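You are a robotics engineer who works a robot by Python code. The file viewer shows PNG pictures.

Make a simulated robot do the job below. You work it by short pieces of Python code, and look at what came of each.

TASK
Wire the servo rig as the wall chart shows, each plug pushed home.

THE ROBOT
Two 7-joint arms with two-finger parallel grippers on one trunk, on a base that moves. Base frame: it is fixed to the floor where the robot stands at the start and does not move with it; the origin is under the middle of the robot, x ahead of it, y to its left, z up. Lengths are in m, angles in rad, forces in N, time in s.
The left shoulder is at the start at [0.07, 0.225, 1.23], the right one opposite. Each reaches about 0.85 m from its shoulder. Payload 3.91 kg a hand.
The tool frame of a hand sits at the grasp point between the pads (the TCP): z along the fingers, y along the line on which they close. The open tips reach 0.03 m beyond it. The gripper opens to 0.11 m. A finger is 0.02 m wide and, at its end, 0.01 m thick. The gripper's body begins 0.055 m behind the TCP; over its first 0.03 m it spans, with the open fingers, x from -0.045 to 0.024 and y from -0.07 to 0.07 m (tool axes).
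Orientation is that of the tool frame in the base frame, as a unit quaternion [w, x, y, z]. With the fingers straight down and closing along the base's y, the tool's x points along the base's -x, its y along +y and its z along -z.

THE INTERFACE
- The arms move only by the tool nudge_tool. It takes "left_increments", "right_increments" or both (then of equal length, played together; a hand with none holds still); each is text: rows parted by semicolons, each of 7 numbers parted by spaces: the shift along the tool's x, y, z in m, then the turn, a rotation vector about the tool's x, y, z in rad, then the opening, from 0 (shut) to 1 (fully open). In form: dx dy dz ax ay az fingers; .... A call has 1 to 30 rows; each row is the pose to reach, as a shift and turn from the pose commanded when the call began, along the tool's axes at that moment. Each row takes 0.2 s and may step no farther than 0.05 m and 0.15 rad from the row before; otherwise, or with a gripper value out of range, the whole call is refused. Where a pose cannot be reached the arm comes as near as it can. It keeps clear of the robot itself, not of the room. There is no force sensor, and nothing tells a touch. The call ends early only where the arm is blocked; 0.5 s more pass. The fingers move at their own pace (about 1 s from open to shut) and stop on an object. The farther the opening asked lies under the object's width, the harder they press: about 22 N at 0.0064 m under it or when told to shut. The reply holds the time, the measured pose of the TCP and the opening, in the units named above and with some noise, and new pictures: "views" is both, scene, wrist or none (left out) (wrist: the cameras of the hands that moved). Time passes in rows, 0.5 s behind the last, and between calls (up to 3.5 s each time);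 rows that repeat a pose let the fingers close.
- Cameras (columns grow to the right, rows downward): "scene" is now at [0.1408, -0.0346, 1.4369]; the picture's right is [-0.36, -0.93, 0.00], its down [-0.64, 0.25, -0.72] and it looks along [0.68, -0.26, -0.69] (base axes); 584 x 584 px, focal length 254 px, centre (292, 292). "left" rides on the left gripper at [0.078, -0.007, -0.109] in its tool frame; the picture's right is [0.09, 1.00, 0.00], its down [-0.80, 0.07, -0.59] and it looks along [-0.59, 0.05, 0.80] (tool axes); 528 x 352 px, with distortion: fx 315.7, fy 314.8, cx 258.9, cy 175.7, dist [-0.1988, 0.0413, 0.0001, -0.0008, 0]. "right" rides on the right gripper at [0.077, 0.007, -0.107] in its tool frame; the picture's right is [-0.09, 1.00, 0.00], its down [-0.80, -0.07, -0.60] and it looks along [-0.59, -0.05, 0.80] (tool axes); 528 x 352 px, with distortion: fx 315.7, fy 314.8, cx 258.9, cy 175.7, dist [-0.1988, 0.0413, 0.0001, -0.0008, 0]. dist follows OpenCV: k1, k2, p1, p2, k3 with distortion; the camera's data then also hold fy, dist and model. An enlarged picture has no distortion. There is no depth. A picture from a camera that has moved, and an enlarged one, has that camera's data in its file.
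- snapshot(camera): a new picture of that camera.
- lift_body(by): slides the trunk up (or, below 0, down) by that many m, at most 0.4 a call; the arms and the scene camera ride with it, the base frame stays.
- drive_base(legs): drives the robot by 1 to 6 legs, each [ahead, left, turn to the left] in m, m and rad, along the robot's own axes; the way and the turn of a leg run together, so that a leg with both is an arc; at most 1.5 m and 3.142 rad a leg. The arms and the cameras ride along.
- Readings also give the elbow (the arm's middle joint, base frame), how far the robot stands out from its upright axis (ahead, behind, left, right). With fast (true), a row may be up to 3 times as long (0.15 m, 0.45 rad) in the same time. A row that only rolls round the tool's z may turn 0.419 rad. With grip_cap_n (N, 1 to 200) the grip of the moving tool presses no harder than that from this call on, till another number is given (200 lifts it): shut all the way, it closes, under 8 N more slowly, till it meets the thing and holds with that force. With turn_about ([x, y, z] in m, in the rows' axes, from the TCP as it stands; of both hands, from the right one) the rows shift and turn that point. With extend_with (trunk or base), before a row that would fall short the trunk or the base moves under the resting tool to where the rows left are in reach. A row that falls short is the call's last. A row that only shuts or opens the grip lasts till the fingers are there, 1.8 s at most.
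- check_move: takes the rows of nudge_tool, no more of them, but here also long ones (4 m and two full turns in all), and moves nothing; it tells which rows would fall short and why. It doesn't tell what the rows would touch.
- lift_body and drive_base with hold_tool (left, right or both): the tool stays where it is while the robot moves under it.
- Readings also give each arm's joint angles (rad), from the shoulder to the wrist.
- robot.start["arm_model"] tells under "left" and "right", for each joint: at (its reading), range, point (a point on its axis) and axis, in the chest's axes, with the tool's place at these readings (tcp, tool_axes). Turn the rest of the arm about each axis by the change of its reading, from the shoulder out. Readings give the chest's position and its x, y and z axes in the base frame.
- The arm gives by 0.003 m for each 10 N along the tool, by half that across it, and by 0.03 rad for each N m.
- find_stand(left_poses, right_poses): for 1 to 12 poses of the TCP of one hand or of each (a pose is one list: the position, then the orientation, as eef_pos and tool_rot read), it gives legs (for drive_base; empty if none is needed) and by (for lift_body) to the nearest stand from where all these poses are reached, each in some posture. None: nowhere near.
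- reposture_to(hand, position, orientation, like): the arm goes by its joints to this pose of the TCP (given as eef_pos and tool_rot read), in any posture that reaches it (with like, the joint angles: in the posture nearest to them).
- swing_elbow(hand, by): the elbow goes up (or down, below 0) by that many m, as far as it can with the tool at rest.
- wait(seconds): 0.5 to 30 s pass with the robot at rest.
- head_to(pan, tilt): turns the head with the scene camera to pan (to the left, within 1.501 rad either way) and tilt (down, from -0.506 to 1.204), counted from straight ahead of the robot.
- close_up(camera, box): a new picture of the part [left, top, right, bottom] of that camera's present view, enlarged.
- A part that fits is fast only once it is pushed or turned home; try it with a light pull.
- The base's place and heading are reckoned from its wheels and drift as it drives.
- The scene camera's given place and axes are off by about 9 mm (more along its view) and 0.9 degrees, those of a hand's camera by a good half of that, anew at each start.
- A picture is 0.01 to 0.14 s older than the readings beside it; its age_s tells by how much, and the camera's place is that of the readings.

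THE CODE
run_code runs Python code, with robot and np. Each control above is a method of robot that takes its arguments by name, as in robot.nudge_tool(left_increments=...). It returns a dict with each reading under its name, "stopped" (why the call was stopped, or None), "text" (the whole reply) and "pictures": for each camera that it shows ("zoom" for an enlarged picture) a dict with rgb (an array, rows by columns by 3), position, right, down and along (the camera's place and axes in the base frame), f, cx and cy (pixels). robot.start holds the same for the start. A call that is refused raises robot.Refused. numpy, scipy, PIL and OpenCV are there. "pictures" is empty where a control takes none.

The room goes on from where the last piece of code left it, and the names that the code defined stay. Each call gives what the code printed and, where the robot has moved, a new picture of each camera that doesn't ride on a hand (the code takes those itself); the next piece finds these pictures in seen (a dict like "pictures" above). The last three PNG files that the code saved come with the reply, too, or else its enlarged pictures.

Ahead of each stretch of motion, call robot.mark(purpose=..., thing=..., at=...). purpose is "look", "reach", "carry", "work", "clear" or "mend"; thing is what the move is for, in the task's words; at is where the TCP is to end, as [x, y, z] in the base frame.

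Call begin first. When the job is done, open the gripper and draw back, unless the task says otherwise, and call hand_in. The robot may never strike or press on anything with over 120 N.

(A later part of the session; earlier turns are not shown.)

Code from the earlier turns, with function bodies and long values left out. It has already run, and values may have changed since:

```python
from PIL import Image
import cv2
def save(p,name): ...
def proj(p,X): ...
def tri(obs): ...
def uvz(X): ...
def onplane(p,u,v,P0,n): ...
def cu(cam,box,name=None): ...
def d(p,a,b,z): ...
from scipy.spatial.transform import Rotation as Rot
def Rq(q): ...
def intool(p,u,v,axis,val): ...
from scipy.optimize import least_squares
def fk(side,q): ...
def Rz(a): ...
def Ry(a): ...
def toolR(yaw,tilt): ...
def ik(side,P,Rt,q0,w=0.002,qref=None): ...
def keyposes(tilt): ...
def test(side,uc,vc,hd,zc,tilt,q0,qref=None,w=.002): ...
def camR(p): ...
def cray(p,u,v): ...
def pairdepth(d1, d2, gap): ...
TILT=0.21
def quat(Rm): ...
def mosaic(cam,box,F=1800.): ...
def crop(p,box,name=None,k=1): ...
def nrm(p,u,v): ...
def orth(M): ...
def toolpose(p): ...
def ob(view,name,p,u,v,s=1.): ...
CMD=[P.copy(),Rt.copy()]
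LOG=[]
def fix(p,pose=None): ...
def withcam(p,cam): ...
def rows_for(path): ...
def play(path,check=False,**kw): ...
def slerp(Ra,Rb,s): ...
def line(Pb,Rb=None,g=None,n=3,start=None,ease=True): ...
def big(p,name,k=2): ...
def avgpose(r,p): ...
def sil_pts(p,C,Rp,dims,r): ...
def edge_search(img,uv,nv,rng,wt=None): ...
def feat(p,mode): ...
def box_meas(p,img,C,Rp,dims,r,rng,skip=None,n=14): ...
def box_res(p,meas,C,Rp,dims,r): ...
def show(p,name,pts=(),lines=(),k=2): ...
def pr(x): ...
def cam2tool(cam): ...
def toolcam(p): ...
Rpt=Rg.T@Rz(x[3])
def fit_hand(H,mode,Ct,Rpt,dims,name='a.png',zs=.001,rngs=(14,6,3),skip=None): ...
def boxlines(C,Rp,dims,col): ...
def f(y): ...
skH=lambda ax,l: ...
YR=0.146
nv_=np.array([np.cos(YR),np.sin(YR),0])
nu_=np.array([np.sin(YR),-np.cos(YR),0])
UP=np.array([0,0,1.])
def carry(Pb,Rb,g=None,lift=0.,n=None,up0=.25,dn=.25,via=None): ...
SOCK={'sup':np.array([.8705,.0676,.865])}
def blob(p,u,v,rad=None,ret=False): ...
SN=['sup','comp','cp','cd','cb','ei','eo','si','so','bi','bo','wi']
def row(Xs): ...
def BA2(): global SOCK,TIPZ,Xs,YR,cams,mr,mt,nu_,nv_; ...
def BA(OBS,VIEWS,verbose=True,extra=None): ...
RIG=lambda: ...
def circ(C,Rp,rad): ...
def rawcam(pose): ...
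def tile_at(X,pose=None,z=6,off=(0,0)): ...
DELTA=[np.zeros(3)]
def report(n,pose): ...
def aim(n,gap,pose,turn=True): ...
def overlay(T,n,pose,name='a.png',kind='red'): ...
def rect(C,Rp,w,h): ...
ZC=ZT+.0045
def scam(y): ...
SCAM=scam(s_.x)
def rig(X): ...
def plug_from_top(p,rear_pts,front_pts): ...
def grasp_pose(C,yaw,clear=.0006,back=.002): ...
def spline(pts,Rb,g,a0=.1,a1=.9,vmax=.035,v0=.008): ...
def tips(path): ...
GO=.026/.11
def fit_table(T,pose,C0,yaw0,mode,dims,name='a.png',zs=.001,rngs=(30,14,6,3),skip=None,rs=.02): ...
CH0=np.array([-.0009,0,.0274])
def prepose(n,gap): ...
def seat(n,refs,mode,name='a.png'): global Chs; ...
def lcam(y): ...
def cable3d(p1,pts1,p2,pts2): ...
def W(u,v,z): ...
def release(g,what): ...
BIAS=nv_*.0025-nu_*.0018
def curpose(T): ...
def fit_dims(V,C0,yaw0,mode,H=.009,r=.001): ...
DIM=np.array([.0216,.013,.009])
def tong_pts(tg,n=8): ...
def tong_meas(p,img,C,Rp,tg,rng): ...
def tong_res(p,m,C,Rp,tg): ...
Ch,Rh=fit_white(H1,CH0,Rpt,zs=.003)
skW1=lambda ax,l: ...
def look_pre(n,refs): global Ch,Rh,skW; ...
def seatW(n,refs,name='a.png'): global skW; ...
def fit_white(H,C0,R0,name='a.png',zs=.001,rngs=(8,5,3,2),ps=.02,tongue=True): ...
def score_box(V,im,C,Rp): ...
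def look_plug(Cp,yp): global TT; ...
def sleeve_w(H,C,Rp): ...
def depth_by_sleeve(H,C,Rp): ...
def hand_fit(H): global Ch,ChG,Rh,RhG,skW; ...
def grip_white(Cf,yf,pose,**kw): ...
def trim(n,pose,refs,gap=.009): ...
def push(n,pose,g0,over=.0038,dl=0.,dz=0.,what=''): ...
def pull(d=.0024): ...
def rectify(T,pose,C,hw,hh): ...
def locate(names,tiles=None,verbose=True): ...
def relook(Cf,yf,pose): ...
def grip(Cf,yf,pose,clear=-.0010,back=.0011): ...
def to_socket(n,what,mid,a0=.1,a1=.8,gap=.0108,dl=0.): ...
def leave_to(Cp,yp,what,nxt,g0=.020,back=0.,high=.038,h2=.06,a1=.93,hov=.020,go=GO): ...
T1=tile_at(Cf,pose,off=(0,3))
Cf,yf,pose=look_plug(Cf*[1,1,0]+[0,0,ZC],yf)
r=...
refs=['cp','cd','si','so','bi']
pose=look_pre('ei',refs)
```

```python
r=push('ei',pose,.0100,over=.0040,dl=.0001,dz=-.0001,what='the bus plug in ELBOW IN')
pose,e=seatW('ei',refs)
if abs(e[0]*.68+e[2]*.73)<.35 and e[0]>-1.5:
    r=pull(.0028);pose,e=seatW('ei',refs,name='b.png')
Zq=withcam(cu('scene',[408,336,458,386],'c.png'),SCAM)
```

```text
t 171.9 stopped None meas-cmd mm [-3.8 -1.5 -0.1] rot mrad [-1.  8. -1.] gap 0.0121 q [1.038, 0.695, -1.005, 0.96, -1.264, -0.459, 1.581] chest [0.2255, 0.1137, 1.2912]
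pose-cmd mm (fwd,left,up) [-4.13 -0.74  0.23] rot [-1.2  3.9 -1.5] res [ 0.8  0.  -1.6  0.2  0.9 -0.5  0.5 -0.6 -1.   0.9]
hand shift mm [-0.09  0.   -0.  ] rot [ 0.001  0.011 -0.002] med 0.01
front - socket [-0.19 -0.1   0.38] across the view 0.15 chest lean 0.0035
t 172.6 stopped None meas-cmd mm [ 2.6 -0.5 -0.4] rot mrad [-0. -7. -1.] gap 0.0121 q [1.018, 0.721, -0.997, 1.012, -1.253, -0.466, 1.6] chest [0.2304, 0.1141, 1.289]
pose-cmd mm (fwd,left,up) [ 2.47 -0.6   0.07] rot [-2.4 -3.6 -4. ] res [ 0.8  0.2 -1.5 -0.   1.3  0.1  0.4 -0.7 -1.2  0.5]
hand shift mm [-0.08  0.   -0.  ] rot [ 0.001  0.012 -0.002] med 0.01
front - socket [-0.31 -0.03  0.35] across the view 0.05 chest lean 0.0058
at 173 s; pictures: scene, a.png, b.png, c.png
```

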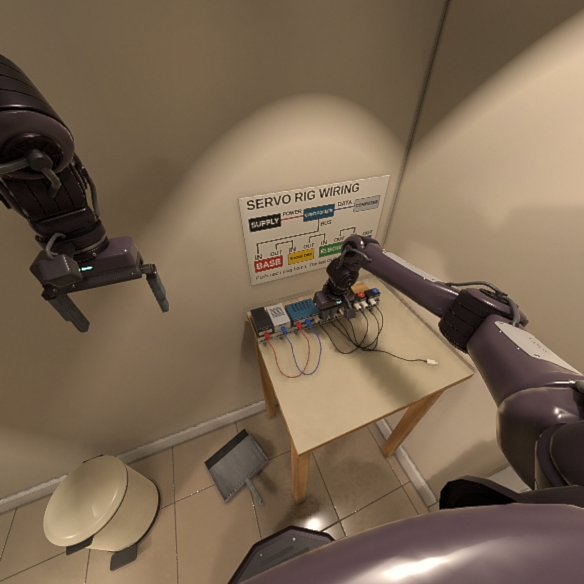

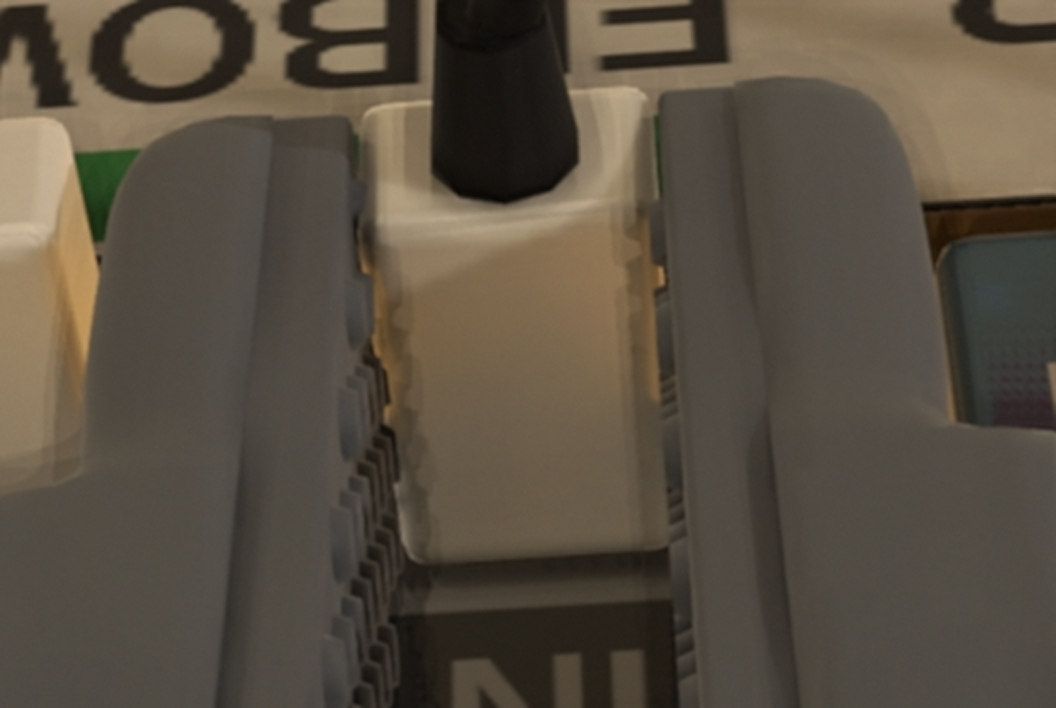

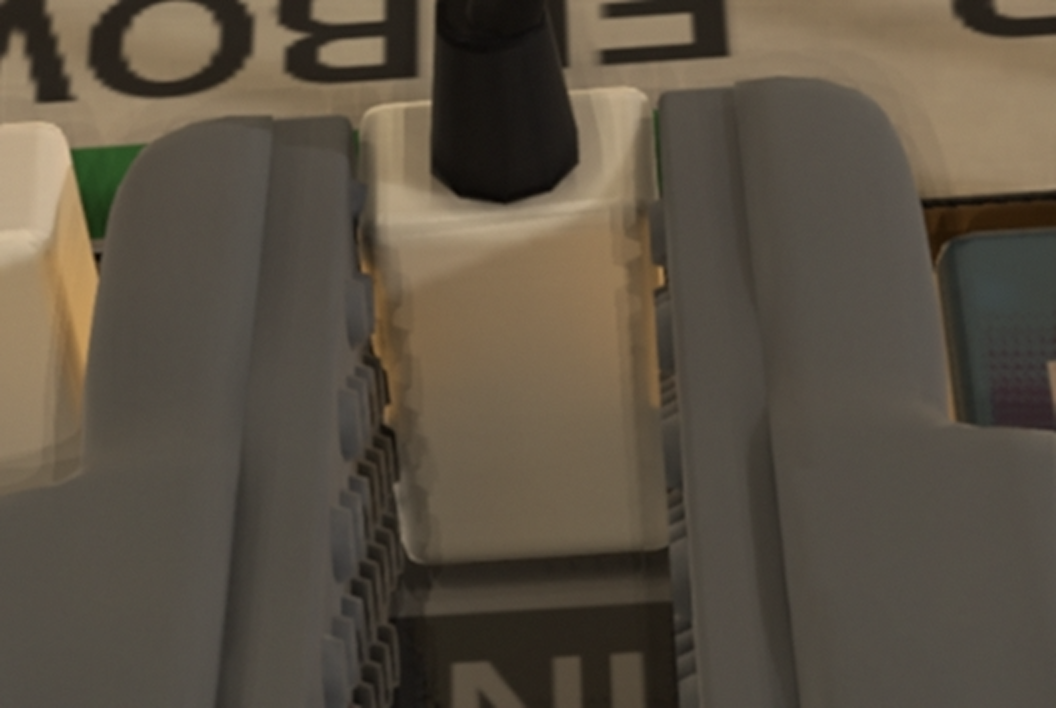

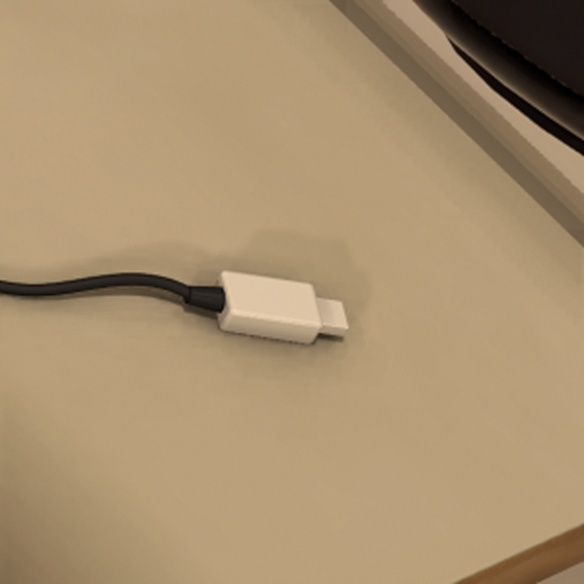

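```python
Cp,yp=plug_from_top(Zq,[(223,271),(232,314)],[(310,283),(319,326)]);Cp=Cp+BIAS
Pg,Rg=grasp_pose(Cp,yp);Ph=Pg+UP*.02;P0_=CMD[0]+nv_*(DELTA[0]@nv_);dv=Ph-P0_;dv[2]=0;L_=np.linalg.norm(dv);dv/=L_
sv=list(CMD);P1=P0_+UP*.013-nv_*.001;CMD[0]=P1
path=[(P1,CMD[1],.142)]+spline([P1,P1+UP*.016-nv_*.003,P0_+UP*.038-nv_*.02+dv*.015,Ph+UP*.055-dv*.05,Ph+UP*.02,Ph],Rg,GO,a0=.015/(L_+.08),a1=.93,v0=.009)
CMD[0]=sv[0];print(len(path),play(path+[(Pg,Rg,GO)],check=True)['text'])
Cc=np.array(r['chest position']);Rc=np.array(r['chest axes']).T
q,e=ik('right',Rc.T@(Pg-Cc),Rc.T@Rg,[0.173,0.344,0.457,1.424,0.166,-1.695,1.19]);print(q.round(2),e)
q,e=ik('right',Rc.T@(P0_+UP*.03-nv_*.01-Cc),Rc.T@CMD[1],[0.501,0.068,0.264,1.264,0.0,-1.553,-0.3]);print(q.round(2),e,rig(Rc@fk('right',q)[2][3]+Cc),rig(r['right_elbow']))
```

```text
plug [ 0.4241 -0.2599  0.0045] len 0.0207 yaw rel -2.125
20 every row is in reach
[ 0.07  0.32  0.5   1.48  0.27 -1.7   1.3 ] 4.711121259913308e-06
[ 0.49  0.07  0.25  1.36  0.01 -1.64 -0.29] 3.068926437381628e-06 [ 0.1072 -0.4073  0.213 ] [ 0.2668 -0.362   0.3578]
at 173 s; pictures: scene
```

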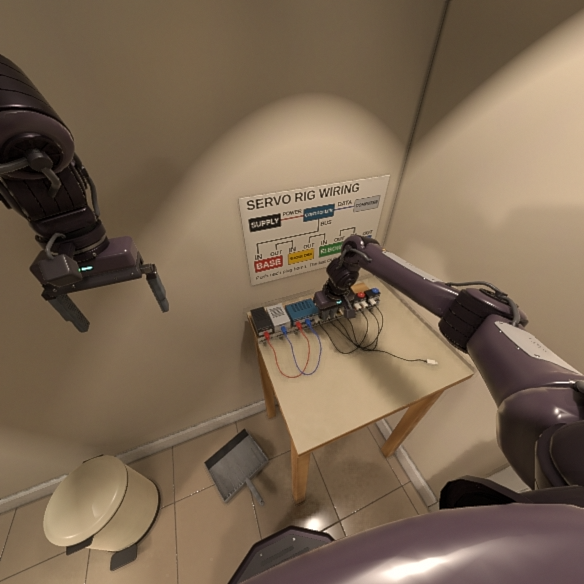

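```python
g0=.0156/.11
robot.mark(purpose='clear',thing='bus plug in ELBOW IN',at=[float(v) for v in P0_+UP*.026])
r=play([(P0_,CMD[1],0.),(P0_,CMD[1],g0)]);assert r['right_finger_gap']>.0143
r=play([(P0_+UP*z-nv_*z*.1,CMD[1],g0) for z in(.004,.014,.026)])
P1=CMD[0]
path=spline([P1,P1+UP*.01-nv_*.015+dv*.01,Ph+UP*.055-dv*.06,Ph+UP*.02,Ph],Rg,GO,a0=.03,a1=.93,v0=.009)
tips(path[:3]+path[-3:]);ck=play(path+[(Pg,Rg,GO)],check=True)['text'];print(len(path),ck);assert ck.startswith('every row')
robot.mark(purpose='reach',thing='last bus cable, right plug',at=[float(v) for v in Pg])
r=play(path,views='wrist');save(r['pictures']['right'],'c.png');DELTA[0]=np.zeros(3)
print(rig(r['right_elbow']),r['stands out'])
Cf,yf,pose=look_plug(Cp,yp)
```

```text
t 173.4 stopped None meas-cmd mm [-1.2 -0.4  1.2] rot mrad [ 3.  2. -3.] gap 0.0161 q [1.028, 0.709, -0.997, 0.986, -1.264, -0.459, 1.592] chest [0.2287, 0.1138, 1.2898]
t 174.6 stopped None meas-cmd mm [ 1.4 -2.1  0.3] rot mrad [ 3.  2. -3.] gap 0.0161 q [1.054, 0.733, -0.972, 1.038, -1.333, -0.466, 1.639] chest [0.2289, 0.1137, 1.2898]
[ 0.2113 -0.026   0.0738] yaw -0.01
[ 0.2263 -0.0449  0.0762] yaw -0.13
[ 0.2415 -0.062   0.0772] yaw -0.27
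[ 0.405  -0.2389  0.0497] yaw -2.06
[ 0.4179 -0.2534  0.0347] yaw -2.12
[ 0.4206 -0.2564  0.0226] yaw -2.12
18 every row is in reach
t 181.4 stopped None meas-cmd mm [-0.2  0.1 -0.2] rot mrad [ 5.  2. -3.] gap 0.0259 q [0.072, 0.312, 0.555, 1.541, 0.093, -1.761, 1.431] chest [0.2269, 0.1143, 1.2898]
[ 0.1815 -0.5302  0.1889] [0.555, 0.265, 0.402, 0.596]
[np.float32(17.0), np.float32(17.0), np.float32(17.0), np.float32(12.2), np.float32(12.2)]
table fit shift mm [-0.17 -0.19 -0.27] rot [-0.001 -0.009 -0.001] med px 0.09
plug at [ 0.4237 -0.2553  0.0038] yaw -2.144
at 181 s; pictures: scene, c.png, a.png
```

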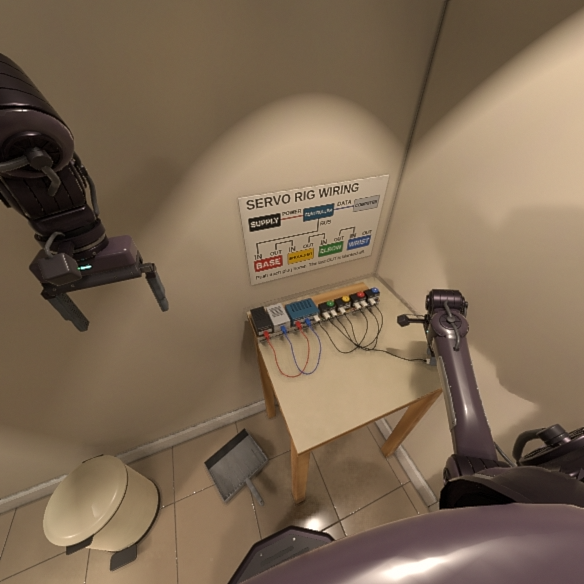

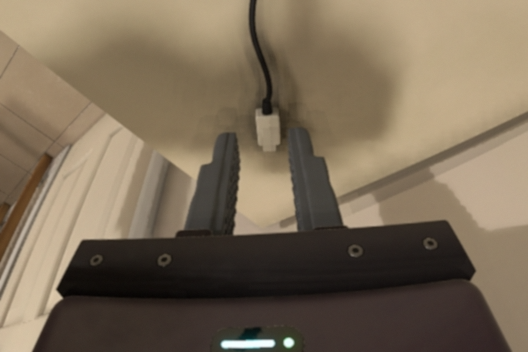

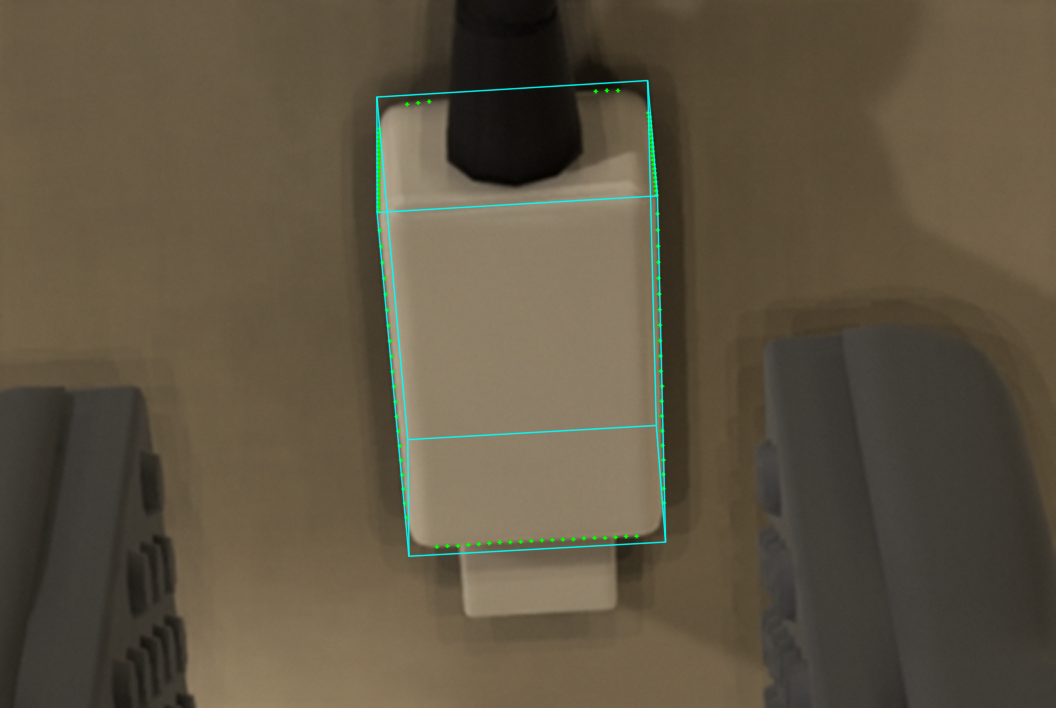

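```python
r=grip_white(Cf,yf,pose,back=.0018,clear=-.0008)
assert 0.011<r['right_finger_gap']<0.013 and np.abs((Ch-CH0)@Rpt).max()<.003 and ((Ch-CH0)@Rpt)[0]>-.0015
r=to_socket('so','bus plug to the SHOULDER OUT socket',lambda Pa,Pi:[Pa+UP*.03,Pa+UP*.068+nv_*.05-nu_*.06,Pi-nv_*.055+UP*.035+nu_*.006,Pi-nv_*.008+UP*.004+nu_*.001],a0=.04,a1=.76,gap=.012,dl=-.0005)
print(rig(r['right_elbow']),r['stands out'])
refs=['ei','eo','bo','wi','wo']
pose=look_pre('so',refs)
```

```text
cmd tip z over table mm -1.0245327738294119
t 182.9 stopped None meas-cmd mm [-1.  -0.2  1.3] rot mrad [ 3. -1. -6.] gap 0.012 q [0.08, 0.307, 0.546, 1.477, 0.106, -1.702, 1.443] chest [0.2264, 0.1148, 1.2898]
hand shift mm [-0.05  0.01  0.05] rot [-0.     0.001 -0.001] med 0.07
by tongue [1.41 0.07 0.04] sleeve says farther by 0.52 mm
in hand: shift [ 1.69  0.06 -0.26] rot [ 0.001  0.004 -0.004]
[ 0.4207 -0.2528  0.0122] yaw -2.14
[ 0.414  -0.2458  0.0272] yaw -2.02
[ 0.3137 -0.1071  0.0709] yaw -0.12
[ 0.3057 -0.089   0.068 ] yaw 0.00
[ 0.2965 -0.058   0.0577] yaw 0.00
[ 0.2928 -0.0385  0.0479] yaw 0.00
[ 0.2916 -0.0288  0.0425] yaw 0.00
[ 0.2916 -0.0263  0.0425] yaw 0.00
23 right hand would fall short: row 14, 15, 16, 17 (row 14: the arm would meet the robot's body; short by 0.006 m and 0.052 rad; another posture of the arm reaches the last pose; with extend_with the robot looks for a place from which the rows are in reach)
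Traceback (most recent call last):
  File "code97", line 4, in <module>
    r=to_socket('so','bus plug to the SHOULDER OUT socket',lambda Pa,Pi:[Pa+UP*.03,Pa+UP*.068+nv_*.05-nu_*.06,Pi-nv_*.055+UP*.035+nu_*.006,Pi-nv_*.008+UP*.004+nu_*.001],a0=.04,a1=.76,gap=.012,dl=-.0005)
  File "code87", line 5, in to_socket
    tips(path[:2]+path[-8:-2]);ck=play(path,check=True)['text'];print(len(path),ck);assert ck.startswith('every row')
                                                                                           ~~~~~~~~~~~~~^^^^^^^^^^^^^
AssertionError
at 183 s; pictures: scene, b.png
```

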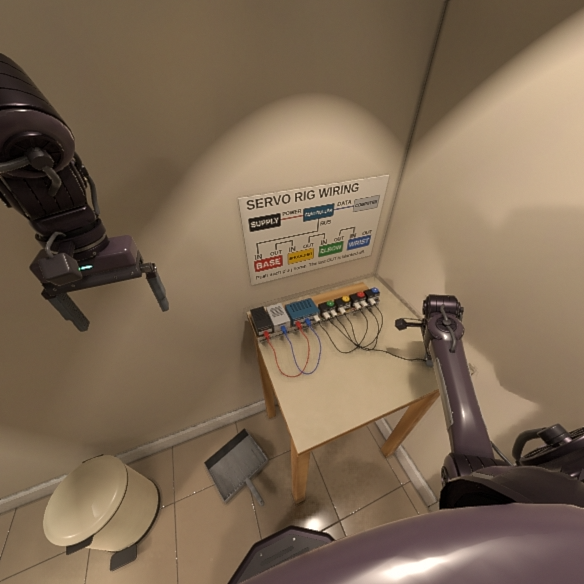

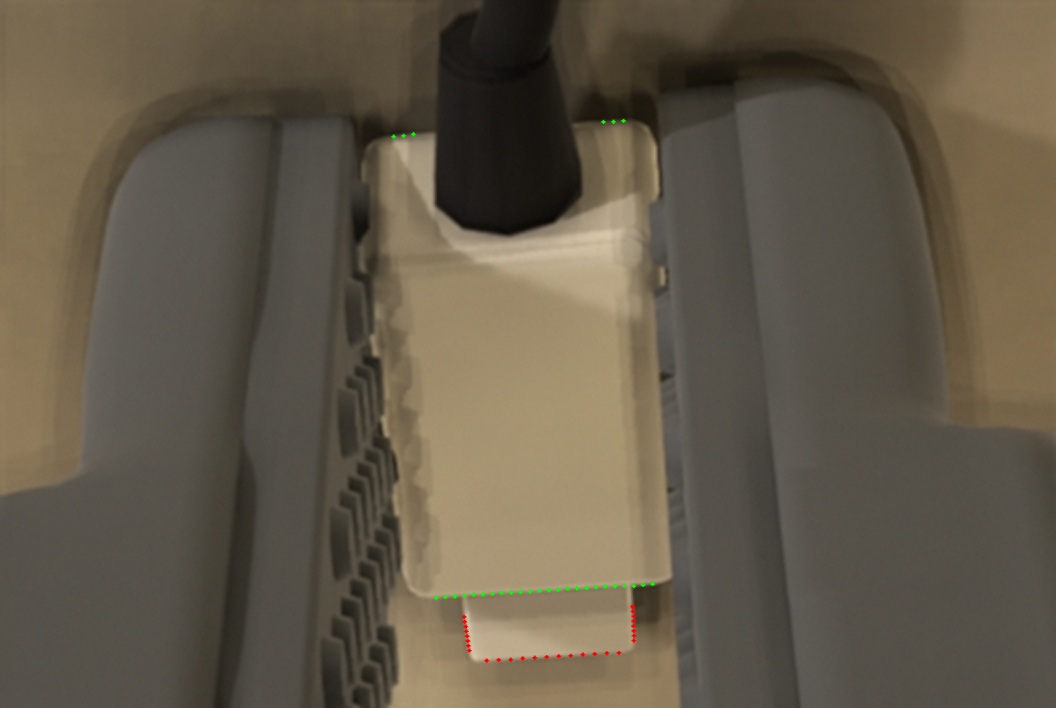

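```python
Pi,Ri=prepose('so',.012);Pi=Pi-UP*.0005+nu_*.0005;Pa=CMD[0];Pe=Pi-nv_*.004;ok=None
for h1,f1,h2,b2,a0,a1 in[(.06,.09,.028,.045,.08,.86),(.055,.11,.025,.04,.15,.88),(.05,.12,.022,.035,.25,.9),(.045,.08,.02,.04,.04,.85)]:
    path=spline([Pa,Pa+UP*.03,Pa+UP*h1+nv_*f1-nu_*.05,Pe-nv_*b2+UP*h2+nu_*.008,Pe-nv_*.008+UP*.004+nu_*.001,Pe],Ri,0.,a0=a0,a1=a1)+[(Pi-nv_*s,Ri,0.) for s in(.0015,.0004,0)]
    ck=play(path,check=True)['text'];print(len(path),ck)
    if ck.startswith('every row'): ok=path;break
if ok: tips(ok)
```

```text
23 every row is in reach
[ 0.421  -0.2519  0.0118] yaw -2.14
[ 0.415  -0.2406  0.0264] yaw -2.09
[ 0.4079 -0.2271  0.0353] yaw -1.96
[ 0.4013 -0.2147  0.041 ] yaw -1.82
[ 0.3951 -0.2032  0.0453] yaw -1.69
[ 0.3889 -0.1922  0.0487] yaw -1.56
[ 0.3828 -0.1817  0.0516] yaw -1.43
[ 0.3766 -0.1715  0.0542] yaw -1.29
[ 0.3703 -0.1616  0.0565] yaw -1.16
[ 0.3637 -0.1518  0.0586] yaw -1.03
[ 0.3569 -0.1422  0.0604] yaw -0.90
[ 0.3498 -0.1324  0.0621] yaw -0.76
[ 0.3424 -0.1225  0.0634] yaw -0.63
[ 0.3346 -0.1123  0.0644] yaw -0.50
[ 0.3264 -0.1015  0.0649] yaw -0.37
[ 0.3177 -0.0897  0.0645] yaw -0.23
[ 0.3086 -0.076   0.0625] yaw -0.10
[ 0.2989 -0.0568  0.0565] yaw 0.00
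[ 0.2932 -0.0383  0.0476] yaw 0.00
[ 0.2916 -0.0288  0.0425] yaw 0.00
[ 0.2916 -0.0263  0.0425] yaw 0.00
[ 0.2916 -0.0252  0.0425] yaw 0.00
[ 0.2916 -0.0248  0.0425] yaw 0.00
at 183 s; pictures: scene
```

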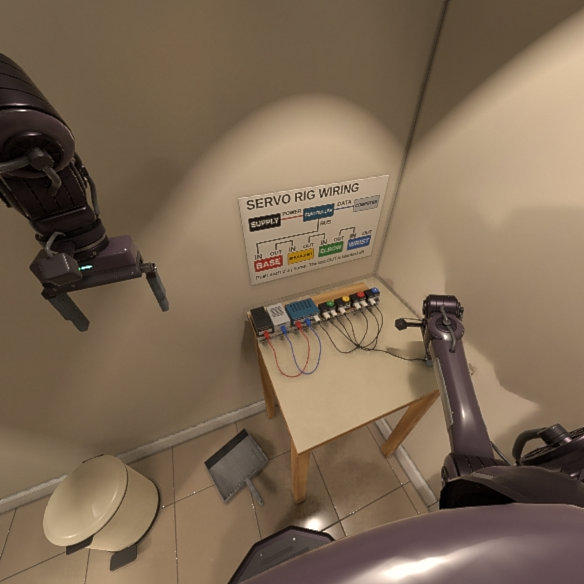

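```python
robot.mark(purpose='carry',thing='bus plug to the SHOULDER OUT socket',at=[float(v) for v in Pi])
r=play(ok,views='wrist');save(r['pictures']['right'],'c.png');DELTA[0]=(np.array(r['right_eef_pos'])-CMD[0])*.6
refs=['ei','eo','bo','wi','wo']
pose=look_pre('so',refs)
```

```text
t 188.0 stopped None meas-cmd mm [-0.4 -1.1 -0.7] rot mrad [-2.  1. -0.] gap 0.012 q [0.572, 0.246, 0.445, 1.077, -0.71, -1.482, 0.187] chest [0.2283, 0.1129, 1.288]
   ei 0.28 -0.71 ncc 0.983
   eo 0.21 -0.70 ncc 0.989
   bo 0.08 -0.64 ncc 0.976
   wi 0.11 -0.67 ncc 0.995
   wo 0.13 -0.65 ncc 0.995
pose-cmd mm (fwd,left,up) [-0.43 -0.5   0.33] rot [ 0.9 -0.2  0.9] res [ 0.3  0.1 -0.2  0.1 -0.3 -0.4 -0.   0.3  0.3  0. ]
hand shift mm [-0.06 -0.07  0.  ] rot [-0.001 -0.008 -0.005] med 0.15
front - socket (fwd,left,up) mm [-12.49  -1.08  -0.08] plug rot [ 0.    -0.008 -0.004]
TIP - socket [-5.67 -1.11 -0.02]
at 188 s; pictures: scene, c.png, b.png, a.png
```

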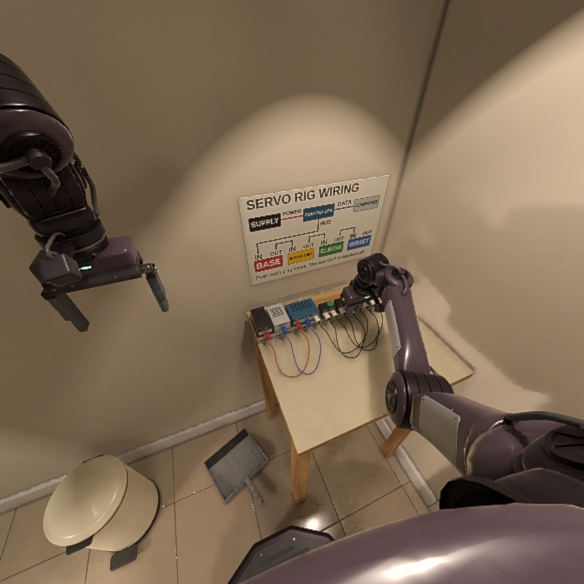

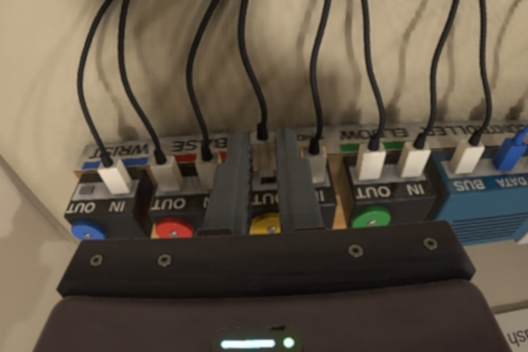

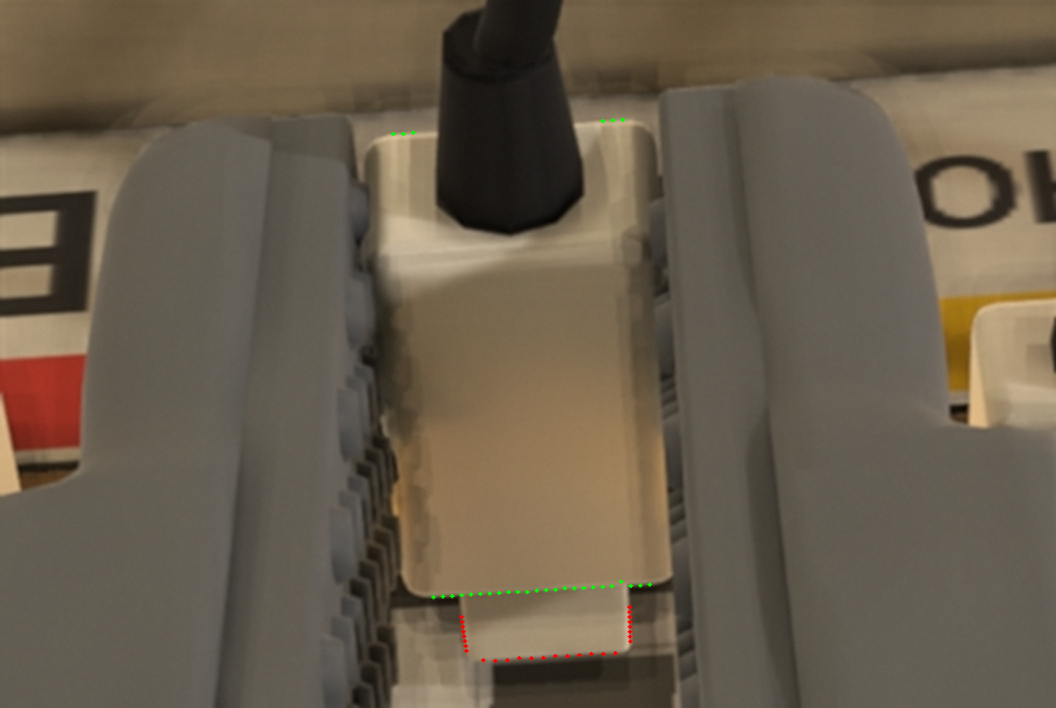

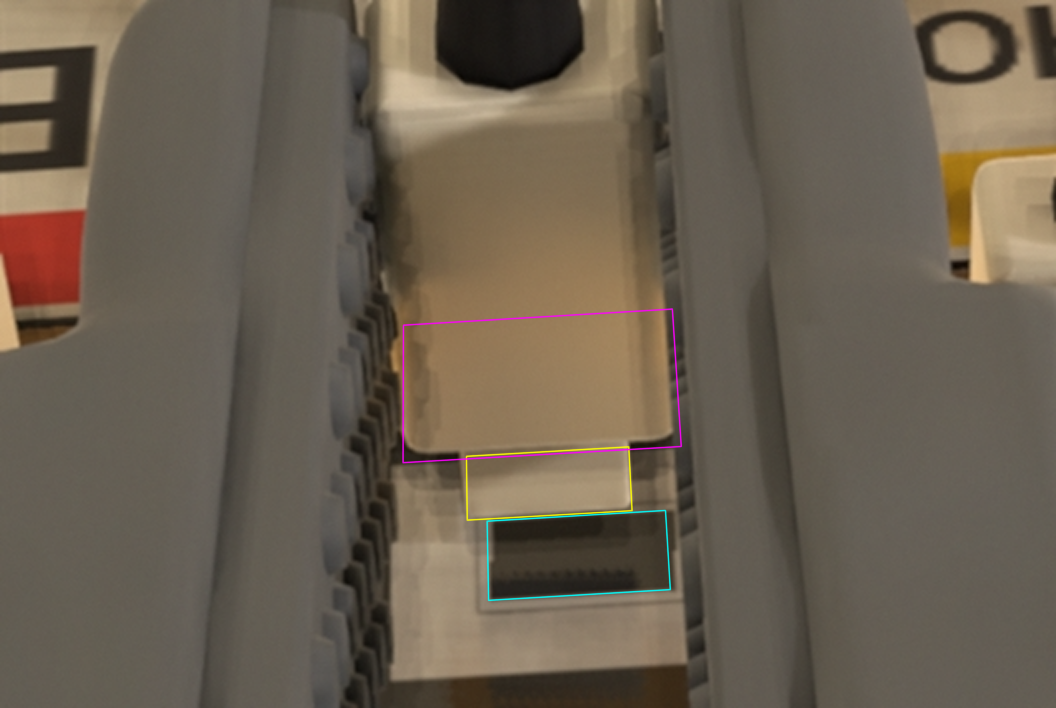

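```python
r=push('so',pose,.0100,over=.0040,dl=.00015,dz=-.0002,what='the bus plug in SHOULDER OUT')
pose,e=seatW('so',refs)
if abs(e[0]*.68+e[2]*.73)<.35 and e[0]>-1.5:
    r=pull(.0028);pose,e=seatW('so',refs,name='b.png')
```

```text
t 189.8 stopped None meas-cmd mm [-4.1 -1.4  0.6] rot mrad [-1. 11. -0.] gap 0.012 q [0.627, 0.271, 0.394, 0.988, -0.672, -1.456, 0.178] chest [0.2261, 0.1149, 1.2894]
pose-cmd mm (fwd,left,up) [-4.87 -0.73  1.22] rot [1.8 5.  2. ] res [ 1.   0.4 -1.1 -0.4  0.1 -0.4 -0.6  0.2  0.5  0.2]
hand shift mm [-0.  0.  0.] rot [-0.001 -0.008  0.001] med 0.01
front - socket [-0.57 -0.03  0.68] across the view 0.11 chest lean 0.0026
t 190.5 stopped None meas-cmd mm [ 3.  -0.3  0.3] rot mrad [ 1. -5. -0.] gap 0.012 q [0.599, 0.258, 0.415, 1.037, -0.688, -1.457, 0.183] chest [0.2296, 0.1136, 1.2893]
pose-cmd mm (fwd,left,up) [ 2.4  -0.65  1.03] rot [-0.3 -3.5  1.3] res [ 0.8  0.3 -1.  -0.4  0.3 -0.2 -0.4  0.2  0.2  0. ]
hand shift mm [-0.  0.  0.] rot [-0.    -0.008  0.001] med 0.01
front - socket [-0.75 -0.02  0.65] across the view -0.03 chest lean 0.0057
at 191 s; pictures: scene, a.png, b.png
```

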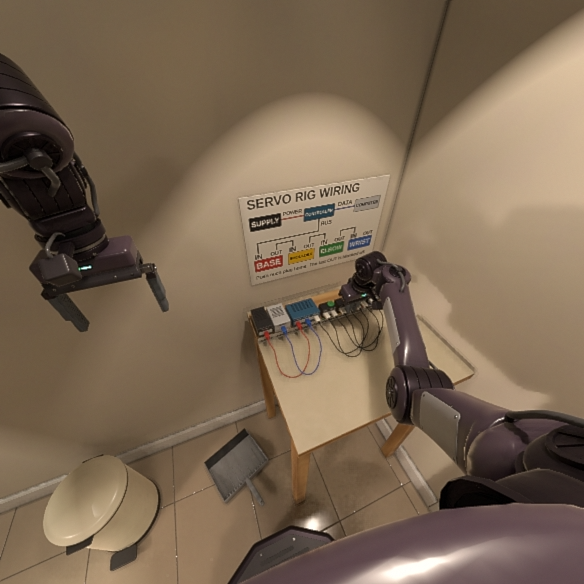

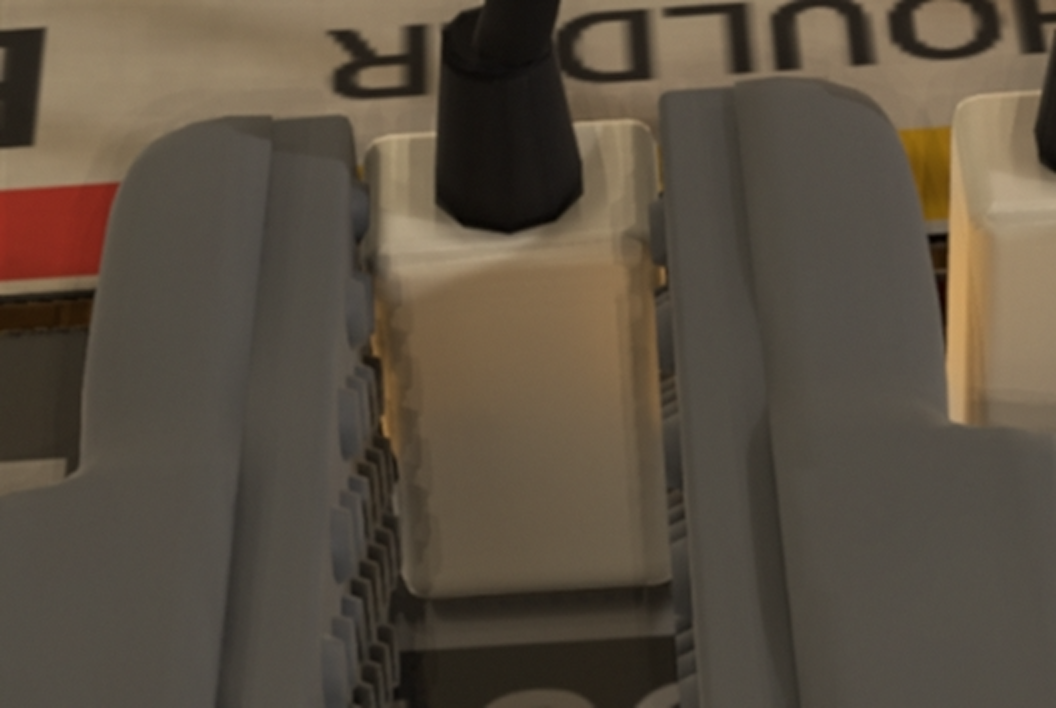

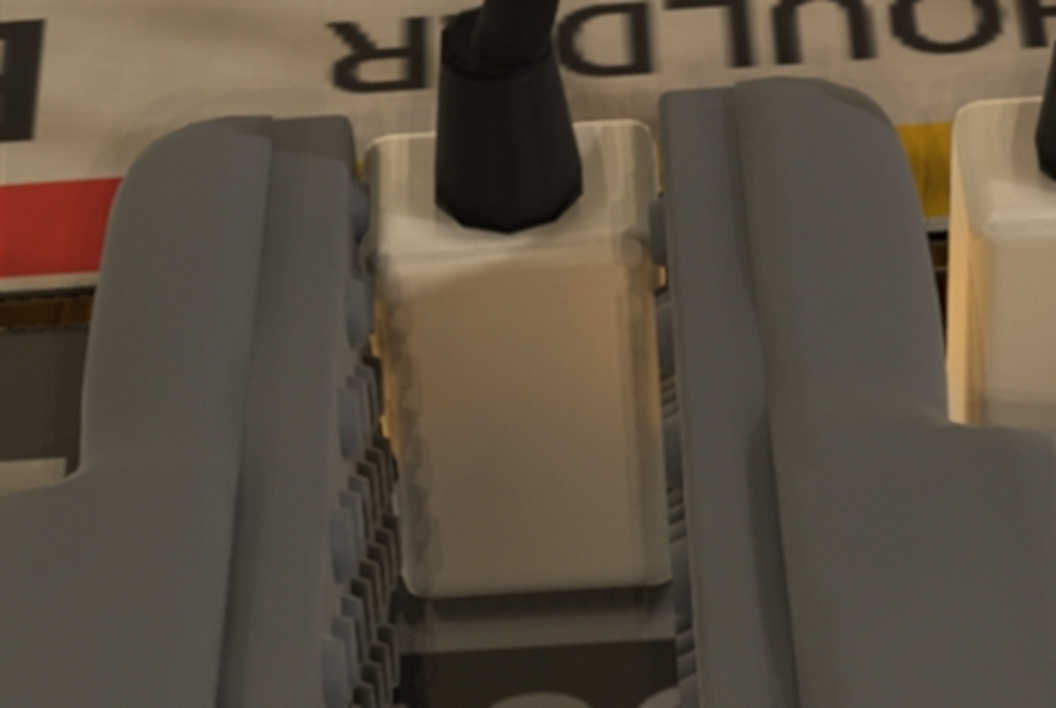

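```python
P0_=CMD[0]+nv_*(DELTA[0]@nv_);Pf=W(.23,-.14,.20);Rf_=toolR(YR,.55)
robot.mark(purpose='clear',thing='bus plug in SHOULDER OUT, the finished rig',at=[float(v) for v in Pf])
r=play([(P0_,CMD[1],0.),(P0_,CMD[1],g0)]);assert r['right_finger_gap']>.0143
r=play([(P0_+UP*z-nv_*z*.1,CMD[1],g0) for z in(.004,.014,.028)])
P1=CMD[0]
path=spline([P1,P1+UP*.03-nv_*.02,Pf-UP*.02+nv_*.03,Pf],Rf_,1.,a0=.02,a1=.8,v0=.012)
ck=play(path,check=True)['text'];print(len(path),ck);assert ck.startswith('every row')
r=play(path,views='wrist');RF=r['pictures']['right'];save(RF,'c.png')
Zq=withcam(cu('scene',[245,272,395,422],'a.png'),SCAM)
```

```text
t 191.6 stopped None meas-cmd mm [-1.   0.  -0.2] rot mrad [2. 1. 0.] gap 0.0162 q [0.607, 0.262, 0.414, 1.019, -0.684, -1.459, 0.182] chest [0.2286, 0.1152, 1.2879]
t 192.6 stopped None meas-cmd mm [-2.1 -0.7 -0.7] rot mrad [2. 1. 0.] gap 0.0162 q [0.618, 0.227, 0.476, 1.101, -0.726, -1.557, 0.183] chest [0.2287, 0.1149, 1.2879]
6 every row is in reach
t 195.3 stopped None meas-cmd mm [-0.6  1.3 -0.8] rot mrad [2. 2. 1.] gap 0.1098 q [0.206, -0.187, 0.497, 2.086, 0.138, -1.7, -0.679] chest [0.2281, 0.1154, 1.2884]
at 195 s; pictures: scene, c.png, a.png
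```

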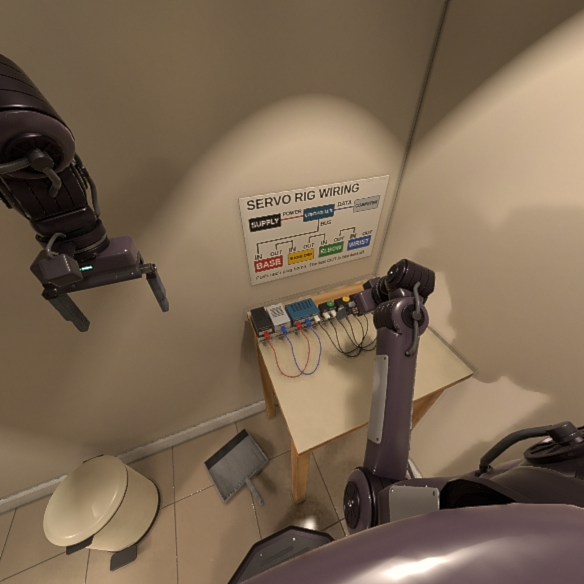

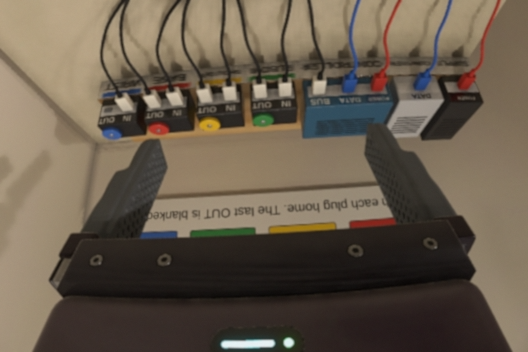

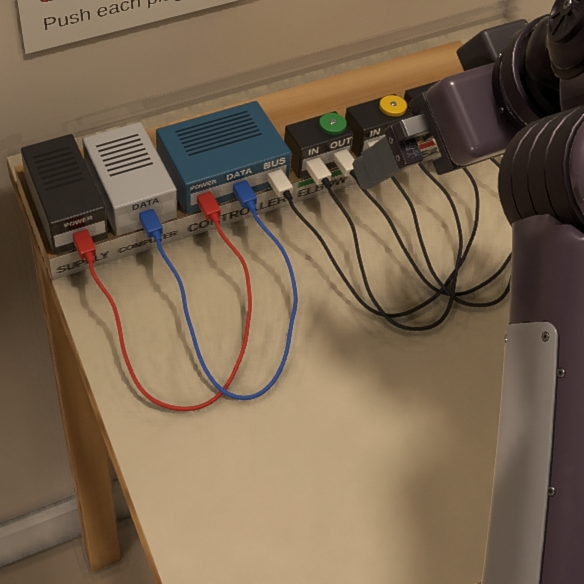

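```python
DELTA[0]=(np.array(r['right_eef_pos'])-CMD[0])*.6
pose=locate(['cp','cd','cb','ei','eo','si','so','bi','bo','wi','wo'],verbose=False)
out=[]
for n in SN:
    C=SOCK[n]-nv_*DIM[0]/2;T=fix(tile_at(C,pose),pose);uv=proj(T,C)[0]
    c=crop(T,[uv[0]-75,uv[1]-75,uv[0]+75,uv[1]+75]);show(c,'t.png',[],[(rect(SOCK[n],RIG(),DIM[1],DIM[2])[[0,1]],(0,255,0)),(rect(SOCK[n]-nv_*DIM[0],RIG(),DIM[1],DIM[2]),(0,255,255))])
    im=np.array(Image.open('t.png'))[::-1,::-1];o=np.zeros((300,300,3),np.uint8);o[:im.shape[0],:im.shape[1]]=im[:300,:300];cv2.putText(o,n,(5,22),0,.8,(255,255,0),2);out.append(o)
import os;os.remove('t.png')
Image.fromarray(np.vstack([np.hstack(out[i:i+4]) for i in(0,4,8)])).save('a.png')
Lz=cu('left',[0,60,110,133],'b.png')
```

```text
pose-cmd mm (fwd,left,up) [-1.48  2.98 -0.43] rot [0.7 1.1 0. ] res [ 0.  -0.2 -0.6  0.1 -0.9 -0.4  2.6  0.4  0.4 -0.2  1.1  0.2  0.1  0.3 -1.2  0.2 -0.7 -0.2 -0.4  0.1  0.5 -0.3]
at 195 s; pictures: a.png, b.png
```

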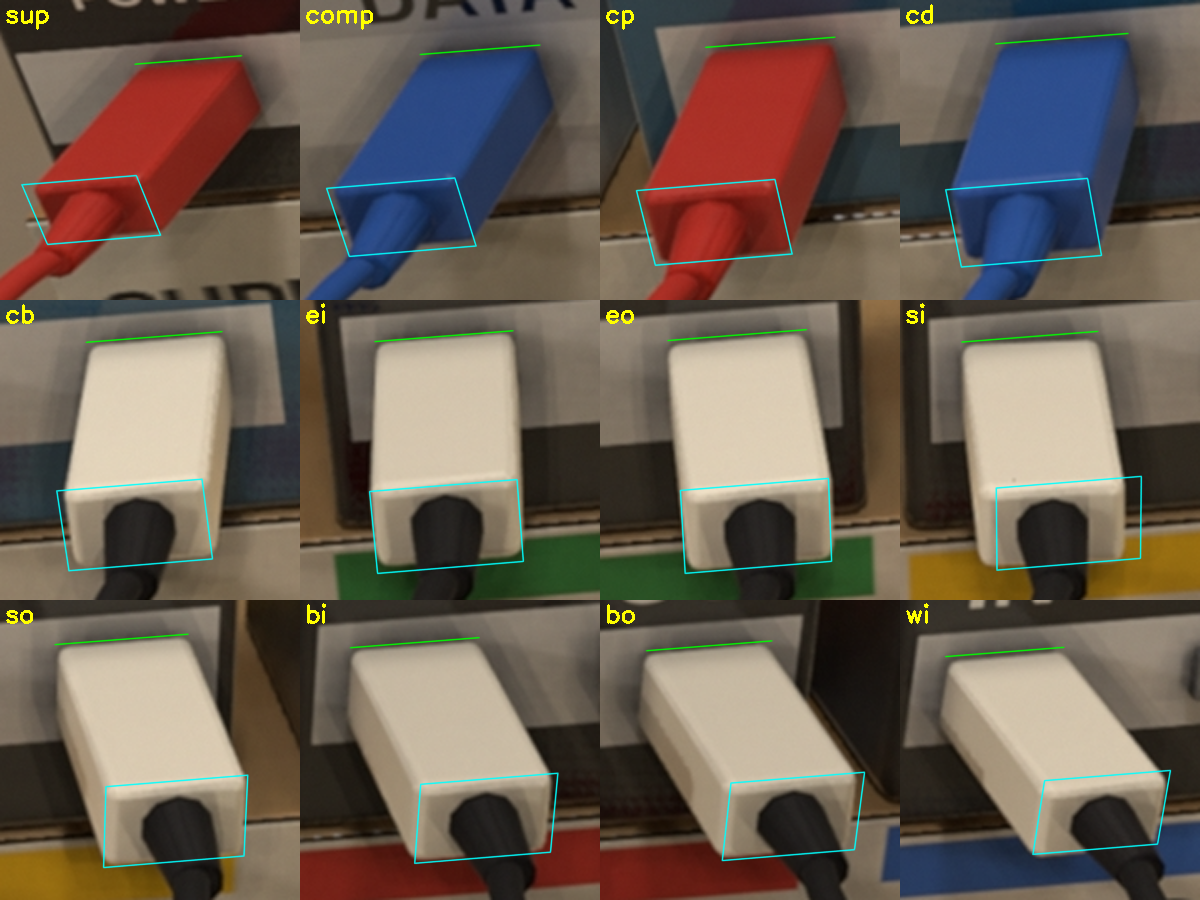

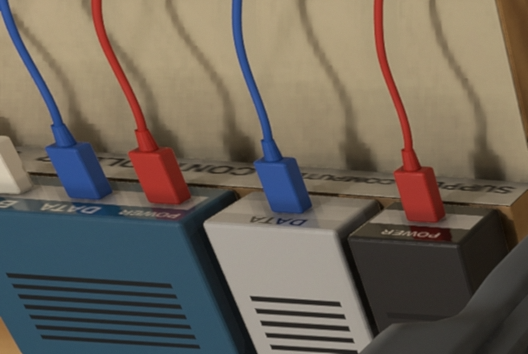

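```python
def fit_seated(n,pose,name=None):
    C0=SOCK[n]-nv_*DIM[0]/2;T=tile_at(C0,pose);V=fix(T,pose);im=feat(T,'rgb');y=np.zeros(6)
    g=lambda y:(C0+RIG()@y[:3],RIG()@Rot.from_rotvec(y[3:]).as_matrix(),DIM)
    sk=lambda ax,l:ax==1 and l[0]<0 and abs(l[1])<.0045
    for rng in(10,6,3,2):
        m=box_meas(V,im,*g(y),.001,rng,sk,n=20)
        s_=least_squares(lambda y:np.r_[box_res(V,m,*g(y),.001),(y[2]-y[4]*.0108)/.0001,y[3]/.03,y[4]/.03],y,x_scale=.001,loss='soft_l1',f_scale=.5);y=s_.x
    C,Rp,_=g(y);print(n,'front-socket',((C+Rp[:,0]*DIM[0]/2-SOCK[n])@RIG()*1000).round(2),'roll,pitch,yaw',y[3:].round(3),'med %.2f'%np.median(np.abs(s_.fun)))
    if name: show(V,name,[],k=2)
    return C,Rp
for n in('cb','ei','eo','si','so','bi','bo','wi'): res=fit_seated(n,pose,'a.png' if n=='si' else None)
Csi,Rsi=fit_seated('si',pose)
```

```text
cb front-socket [ 0.16 -0.11 -0.01] roll,pitch,yaw [ 0.006 -0.017  0.015] med 0.18
ei front-socket [0.4 0.  0. ] roll,pitch,yaw [-0.004 -0.01  -0.001] med 0.20
eo front-socket [0.08 0.04 0.  ] roll,pitch,yaw [ 0.003 -0.019  0.016] med 0.22
si front-socket [-0.17 -0.09 -0.  ] roll,pitch,yaw [-0.002 -0.017 -0.074] med 0.20
so front-socket [ 0.28 -0.26 -0.  ] roll,pitch,yaw [-0.007 -0.034 -0.004] med 0.13
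bi front-socket [ 0.18 -0.03 -0.  ] roll,pitch,yaw [ 0.    -0.024 -0.009] med 0.13
bo front-socket [ 0.22  0.32 -0.01] roll,pitch,yaw [ 0.004 -0.023  0.006] med 0.11
wi front-socket [-0.   -0.02 -0.  ] roll,pitch,yaw [ 0.    -0.054  0.012] med 0.11
si front-socket [-0.17 -0.1  -0.  ] roll,pitch,yaw [-0.002 -0.017 -0.074] med 0.20
at 195 s; pictures: a.png
```

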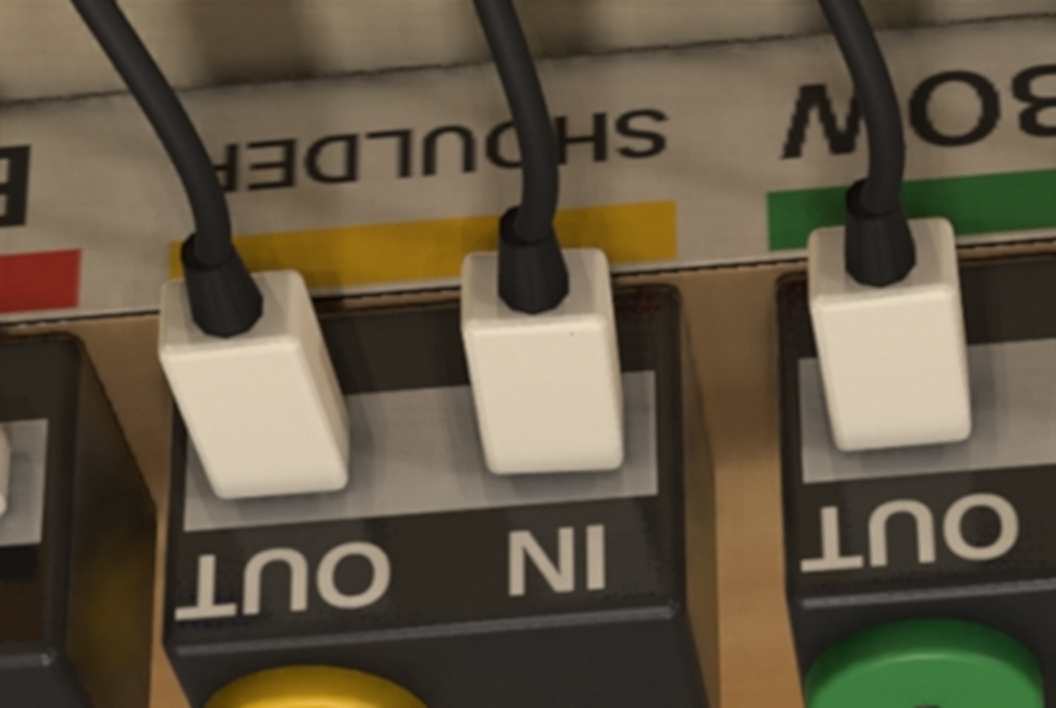

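```python
Rm_=toolR(YR,TILT);FC=np.array([-.0097,0,.03])
def sleeve_pose(du,v,dz): return SOCK['si']+nu_*du+nv_*v+UP*dz-Rm_@FC
Ph=sleeve_pose(-.001,-.0255,.012);gs=.014/.11
P1=CMD[0]
path=spline([P1,P1+nv_*.03-UP*.015,Ph+UP*.04-nv_*.02,Ph+UP*.012,Ph],Rm_,gs,a0=.15,a1=.9,v0=.006,vmax=.026)
tips(path);ck=play(path,check=True)['text'];print(len(path),ck);assert ck.startswith('every row')
robot.mark(purpose='mend',thing='reseat the bus plug in SHOULDER IN',at=[float(v) for v in sleeve_pose(0,-.0215,-.0015)])
r=play(path,views='wrist');save(r['pictures']['right'],'c.png');DELTA[0]=(np.array(r['right_eef_pos'])-CMD[0])*.6
refs=['cb','ei','bi','bo','wi'];pose=locate(refs)
T=fix(cu('right',[205,105,325,185]),pose)
show(T,'a.png',[],boxlines(Csi,Rsi,DIM,(0,255,255)))
```

```text
[ 0.2303 -0.1176  0.1708] yaw 0.00
[ 0.2321 -0.1057  0.1629] yaw 0.00
[ 0.2374 -0.09    0.1478] yaw 0.00
[ 0.2445 -0.0765  0.1307] yaw 0.00
[ 0.2521 -0.0644  0.1128] yaw 0.00
[ 0.2588 -0.0528  0.0944] yaw 0.00
[ 0.2629 -0.0417  0.0756] yaw 0.00
[ 0.2639 -0.0361  0.0629] yaw 0.00
[ 0.2639 -0.035   0.0555] yaw 0.00
9 every row is in reach
t 197.6 stopped None meas-cmd mm [ 0.1 -1.1  1.4] rot mrad [ 2. -1.  2.] gap 0.0136 q [0.492, 0.105, 0.354, 1.293, 0.141, -1.592, -0.525] chest [0.2286, 0.115, 1.2884]
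   cb 0.08 -0.44 ncc 0.965
   ei 0.31 -0.42 ncc 0.988
   bi -0.11 -0.26 ncc 0.993
   bo -0.14 -0.23 ncc 0.993
   wi -0.20 -0.19 ncc 0.995
pose-cmd mm (fwd,left,up) [-0.32 -0.53  1.31] rot [ 0.2 -1.  -1.2] res [-1.4  0.   3.5  0.  -1.   0.  -0.2 -0.   0.5 -0. ]
at 198 s; pictures: scene, c.png, a.png
```

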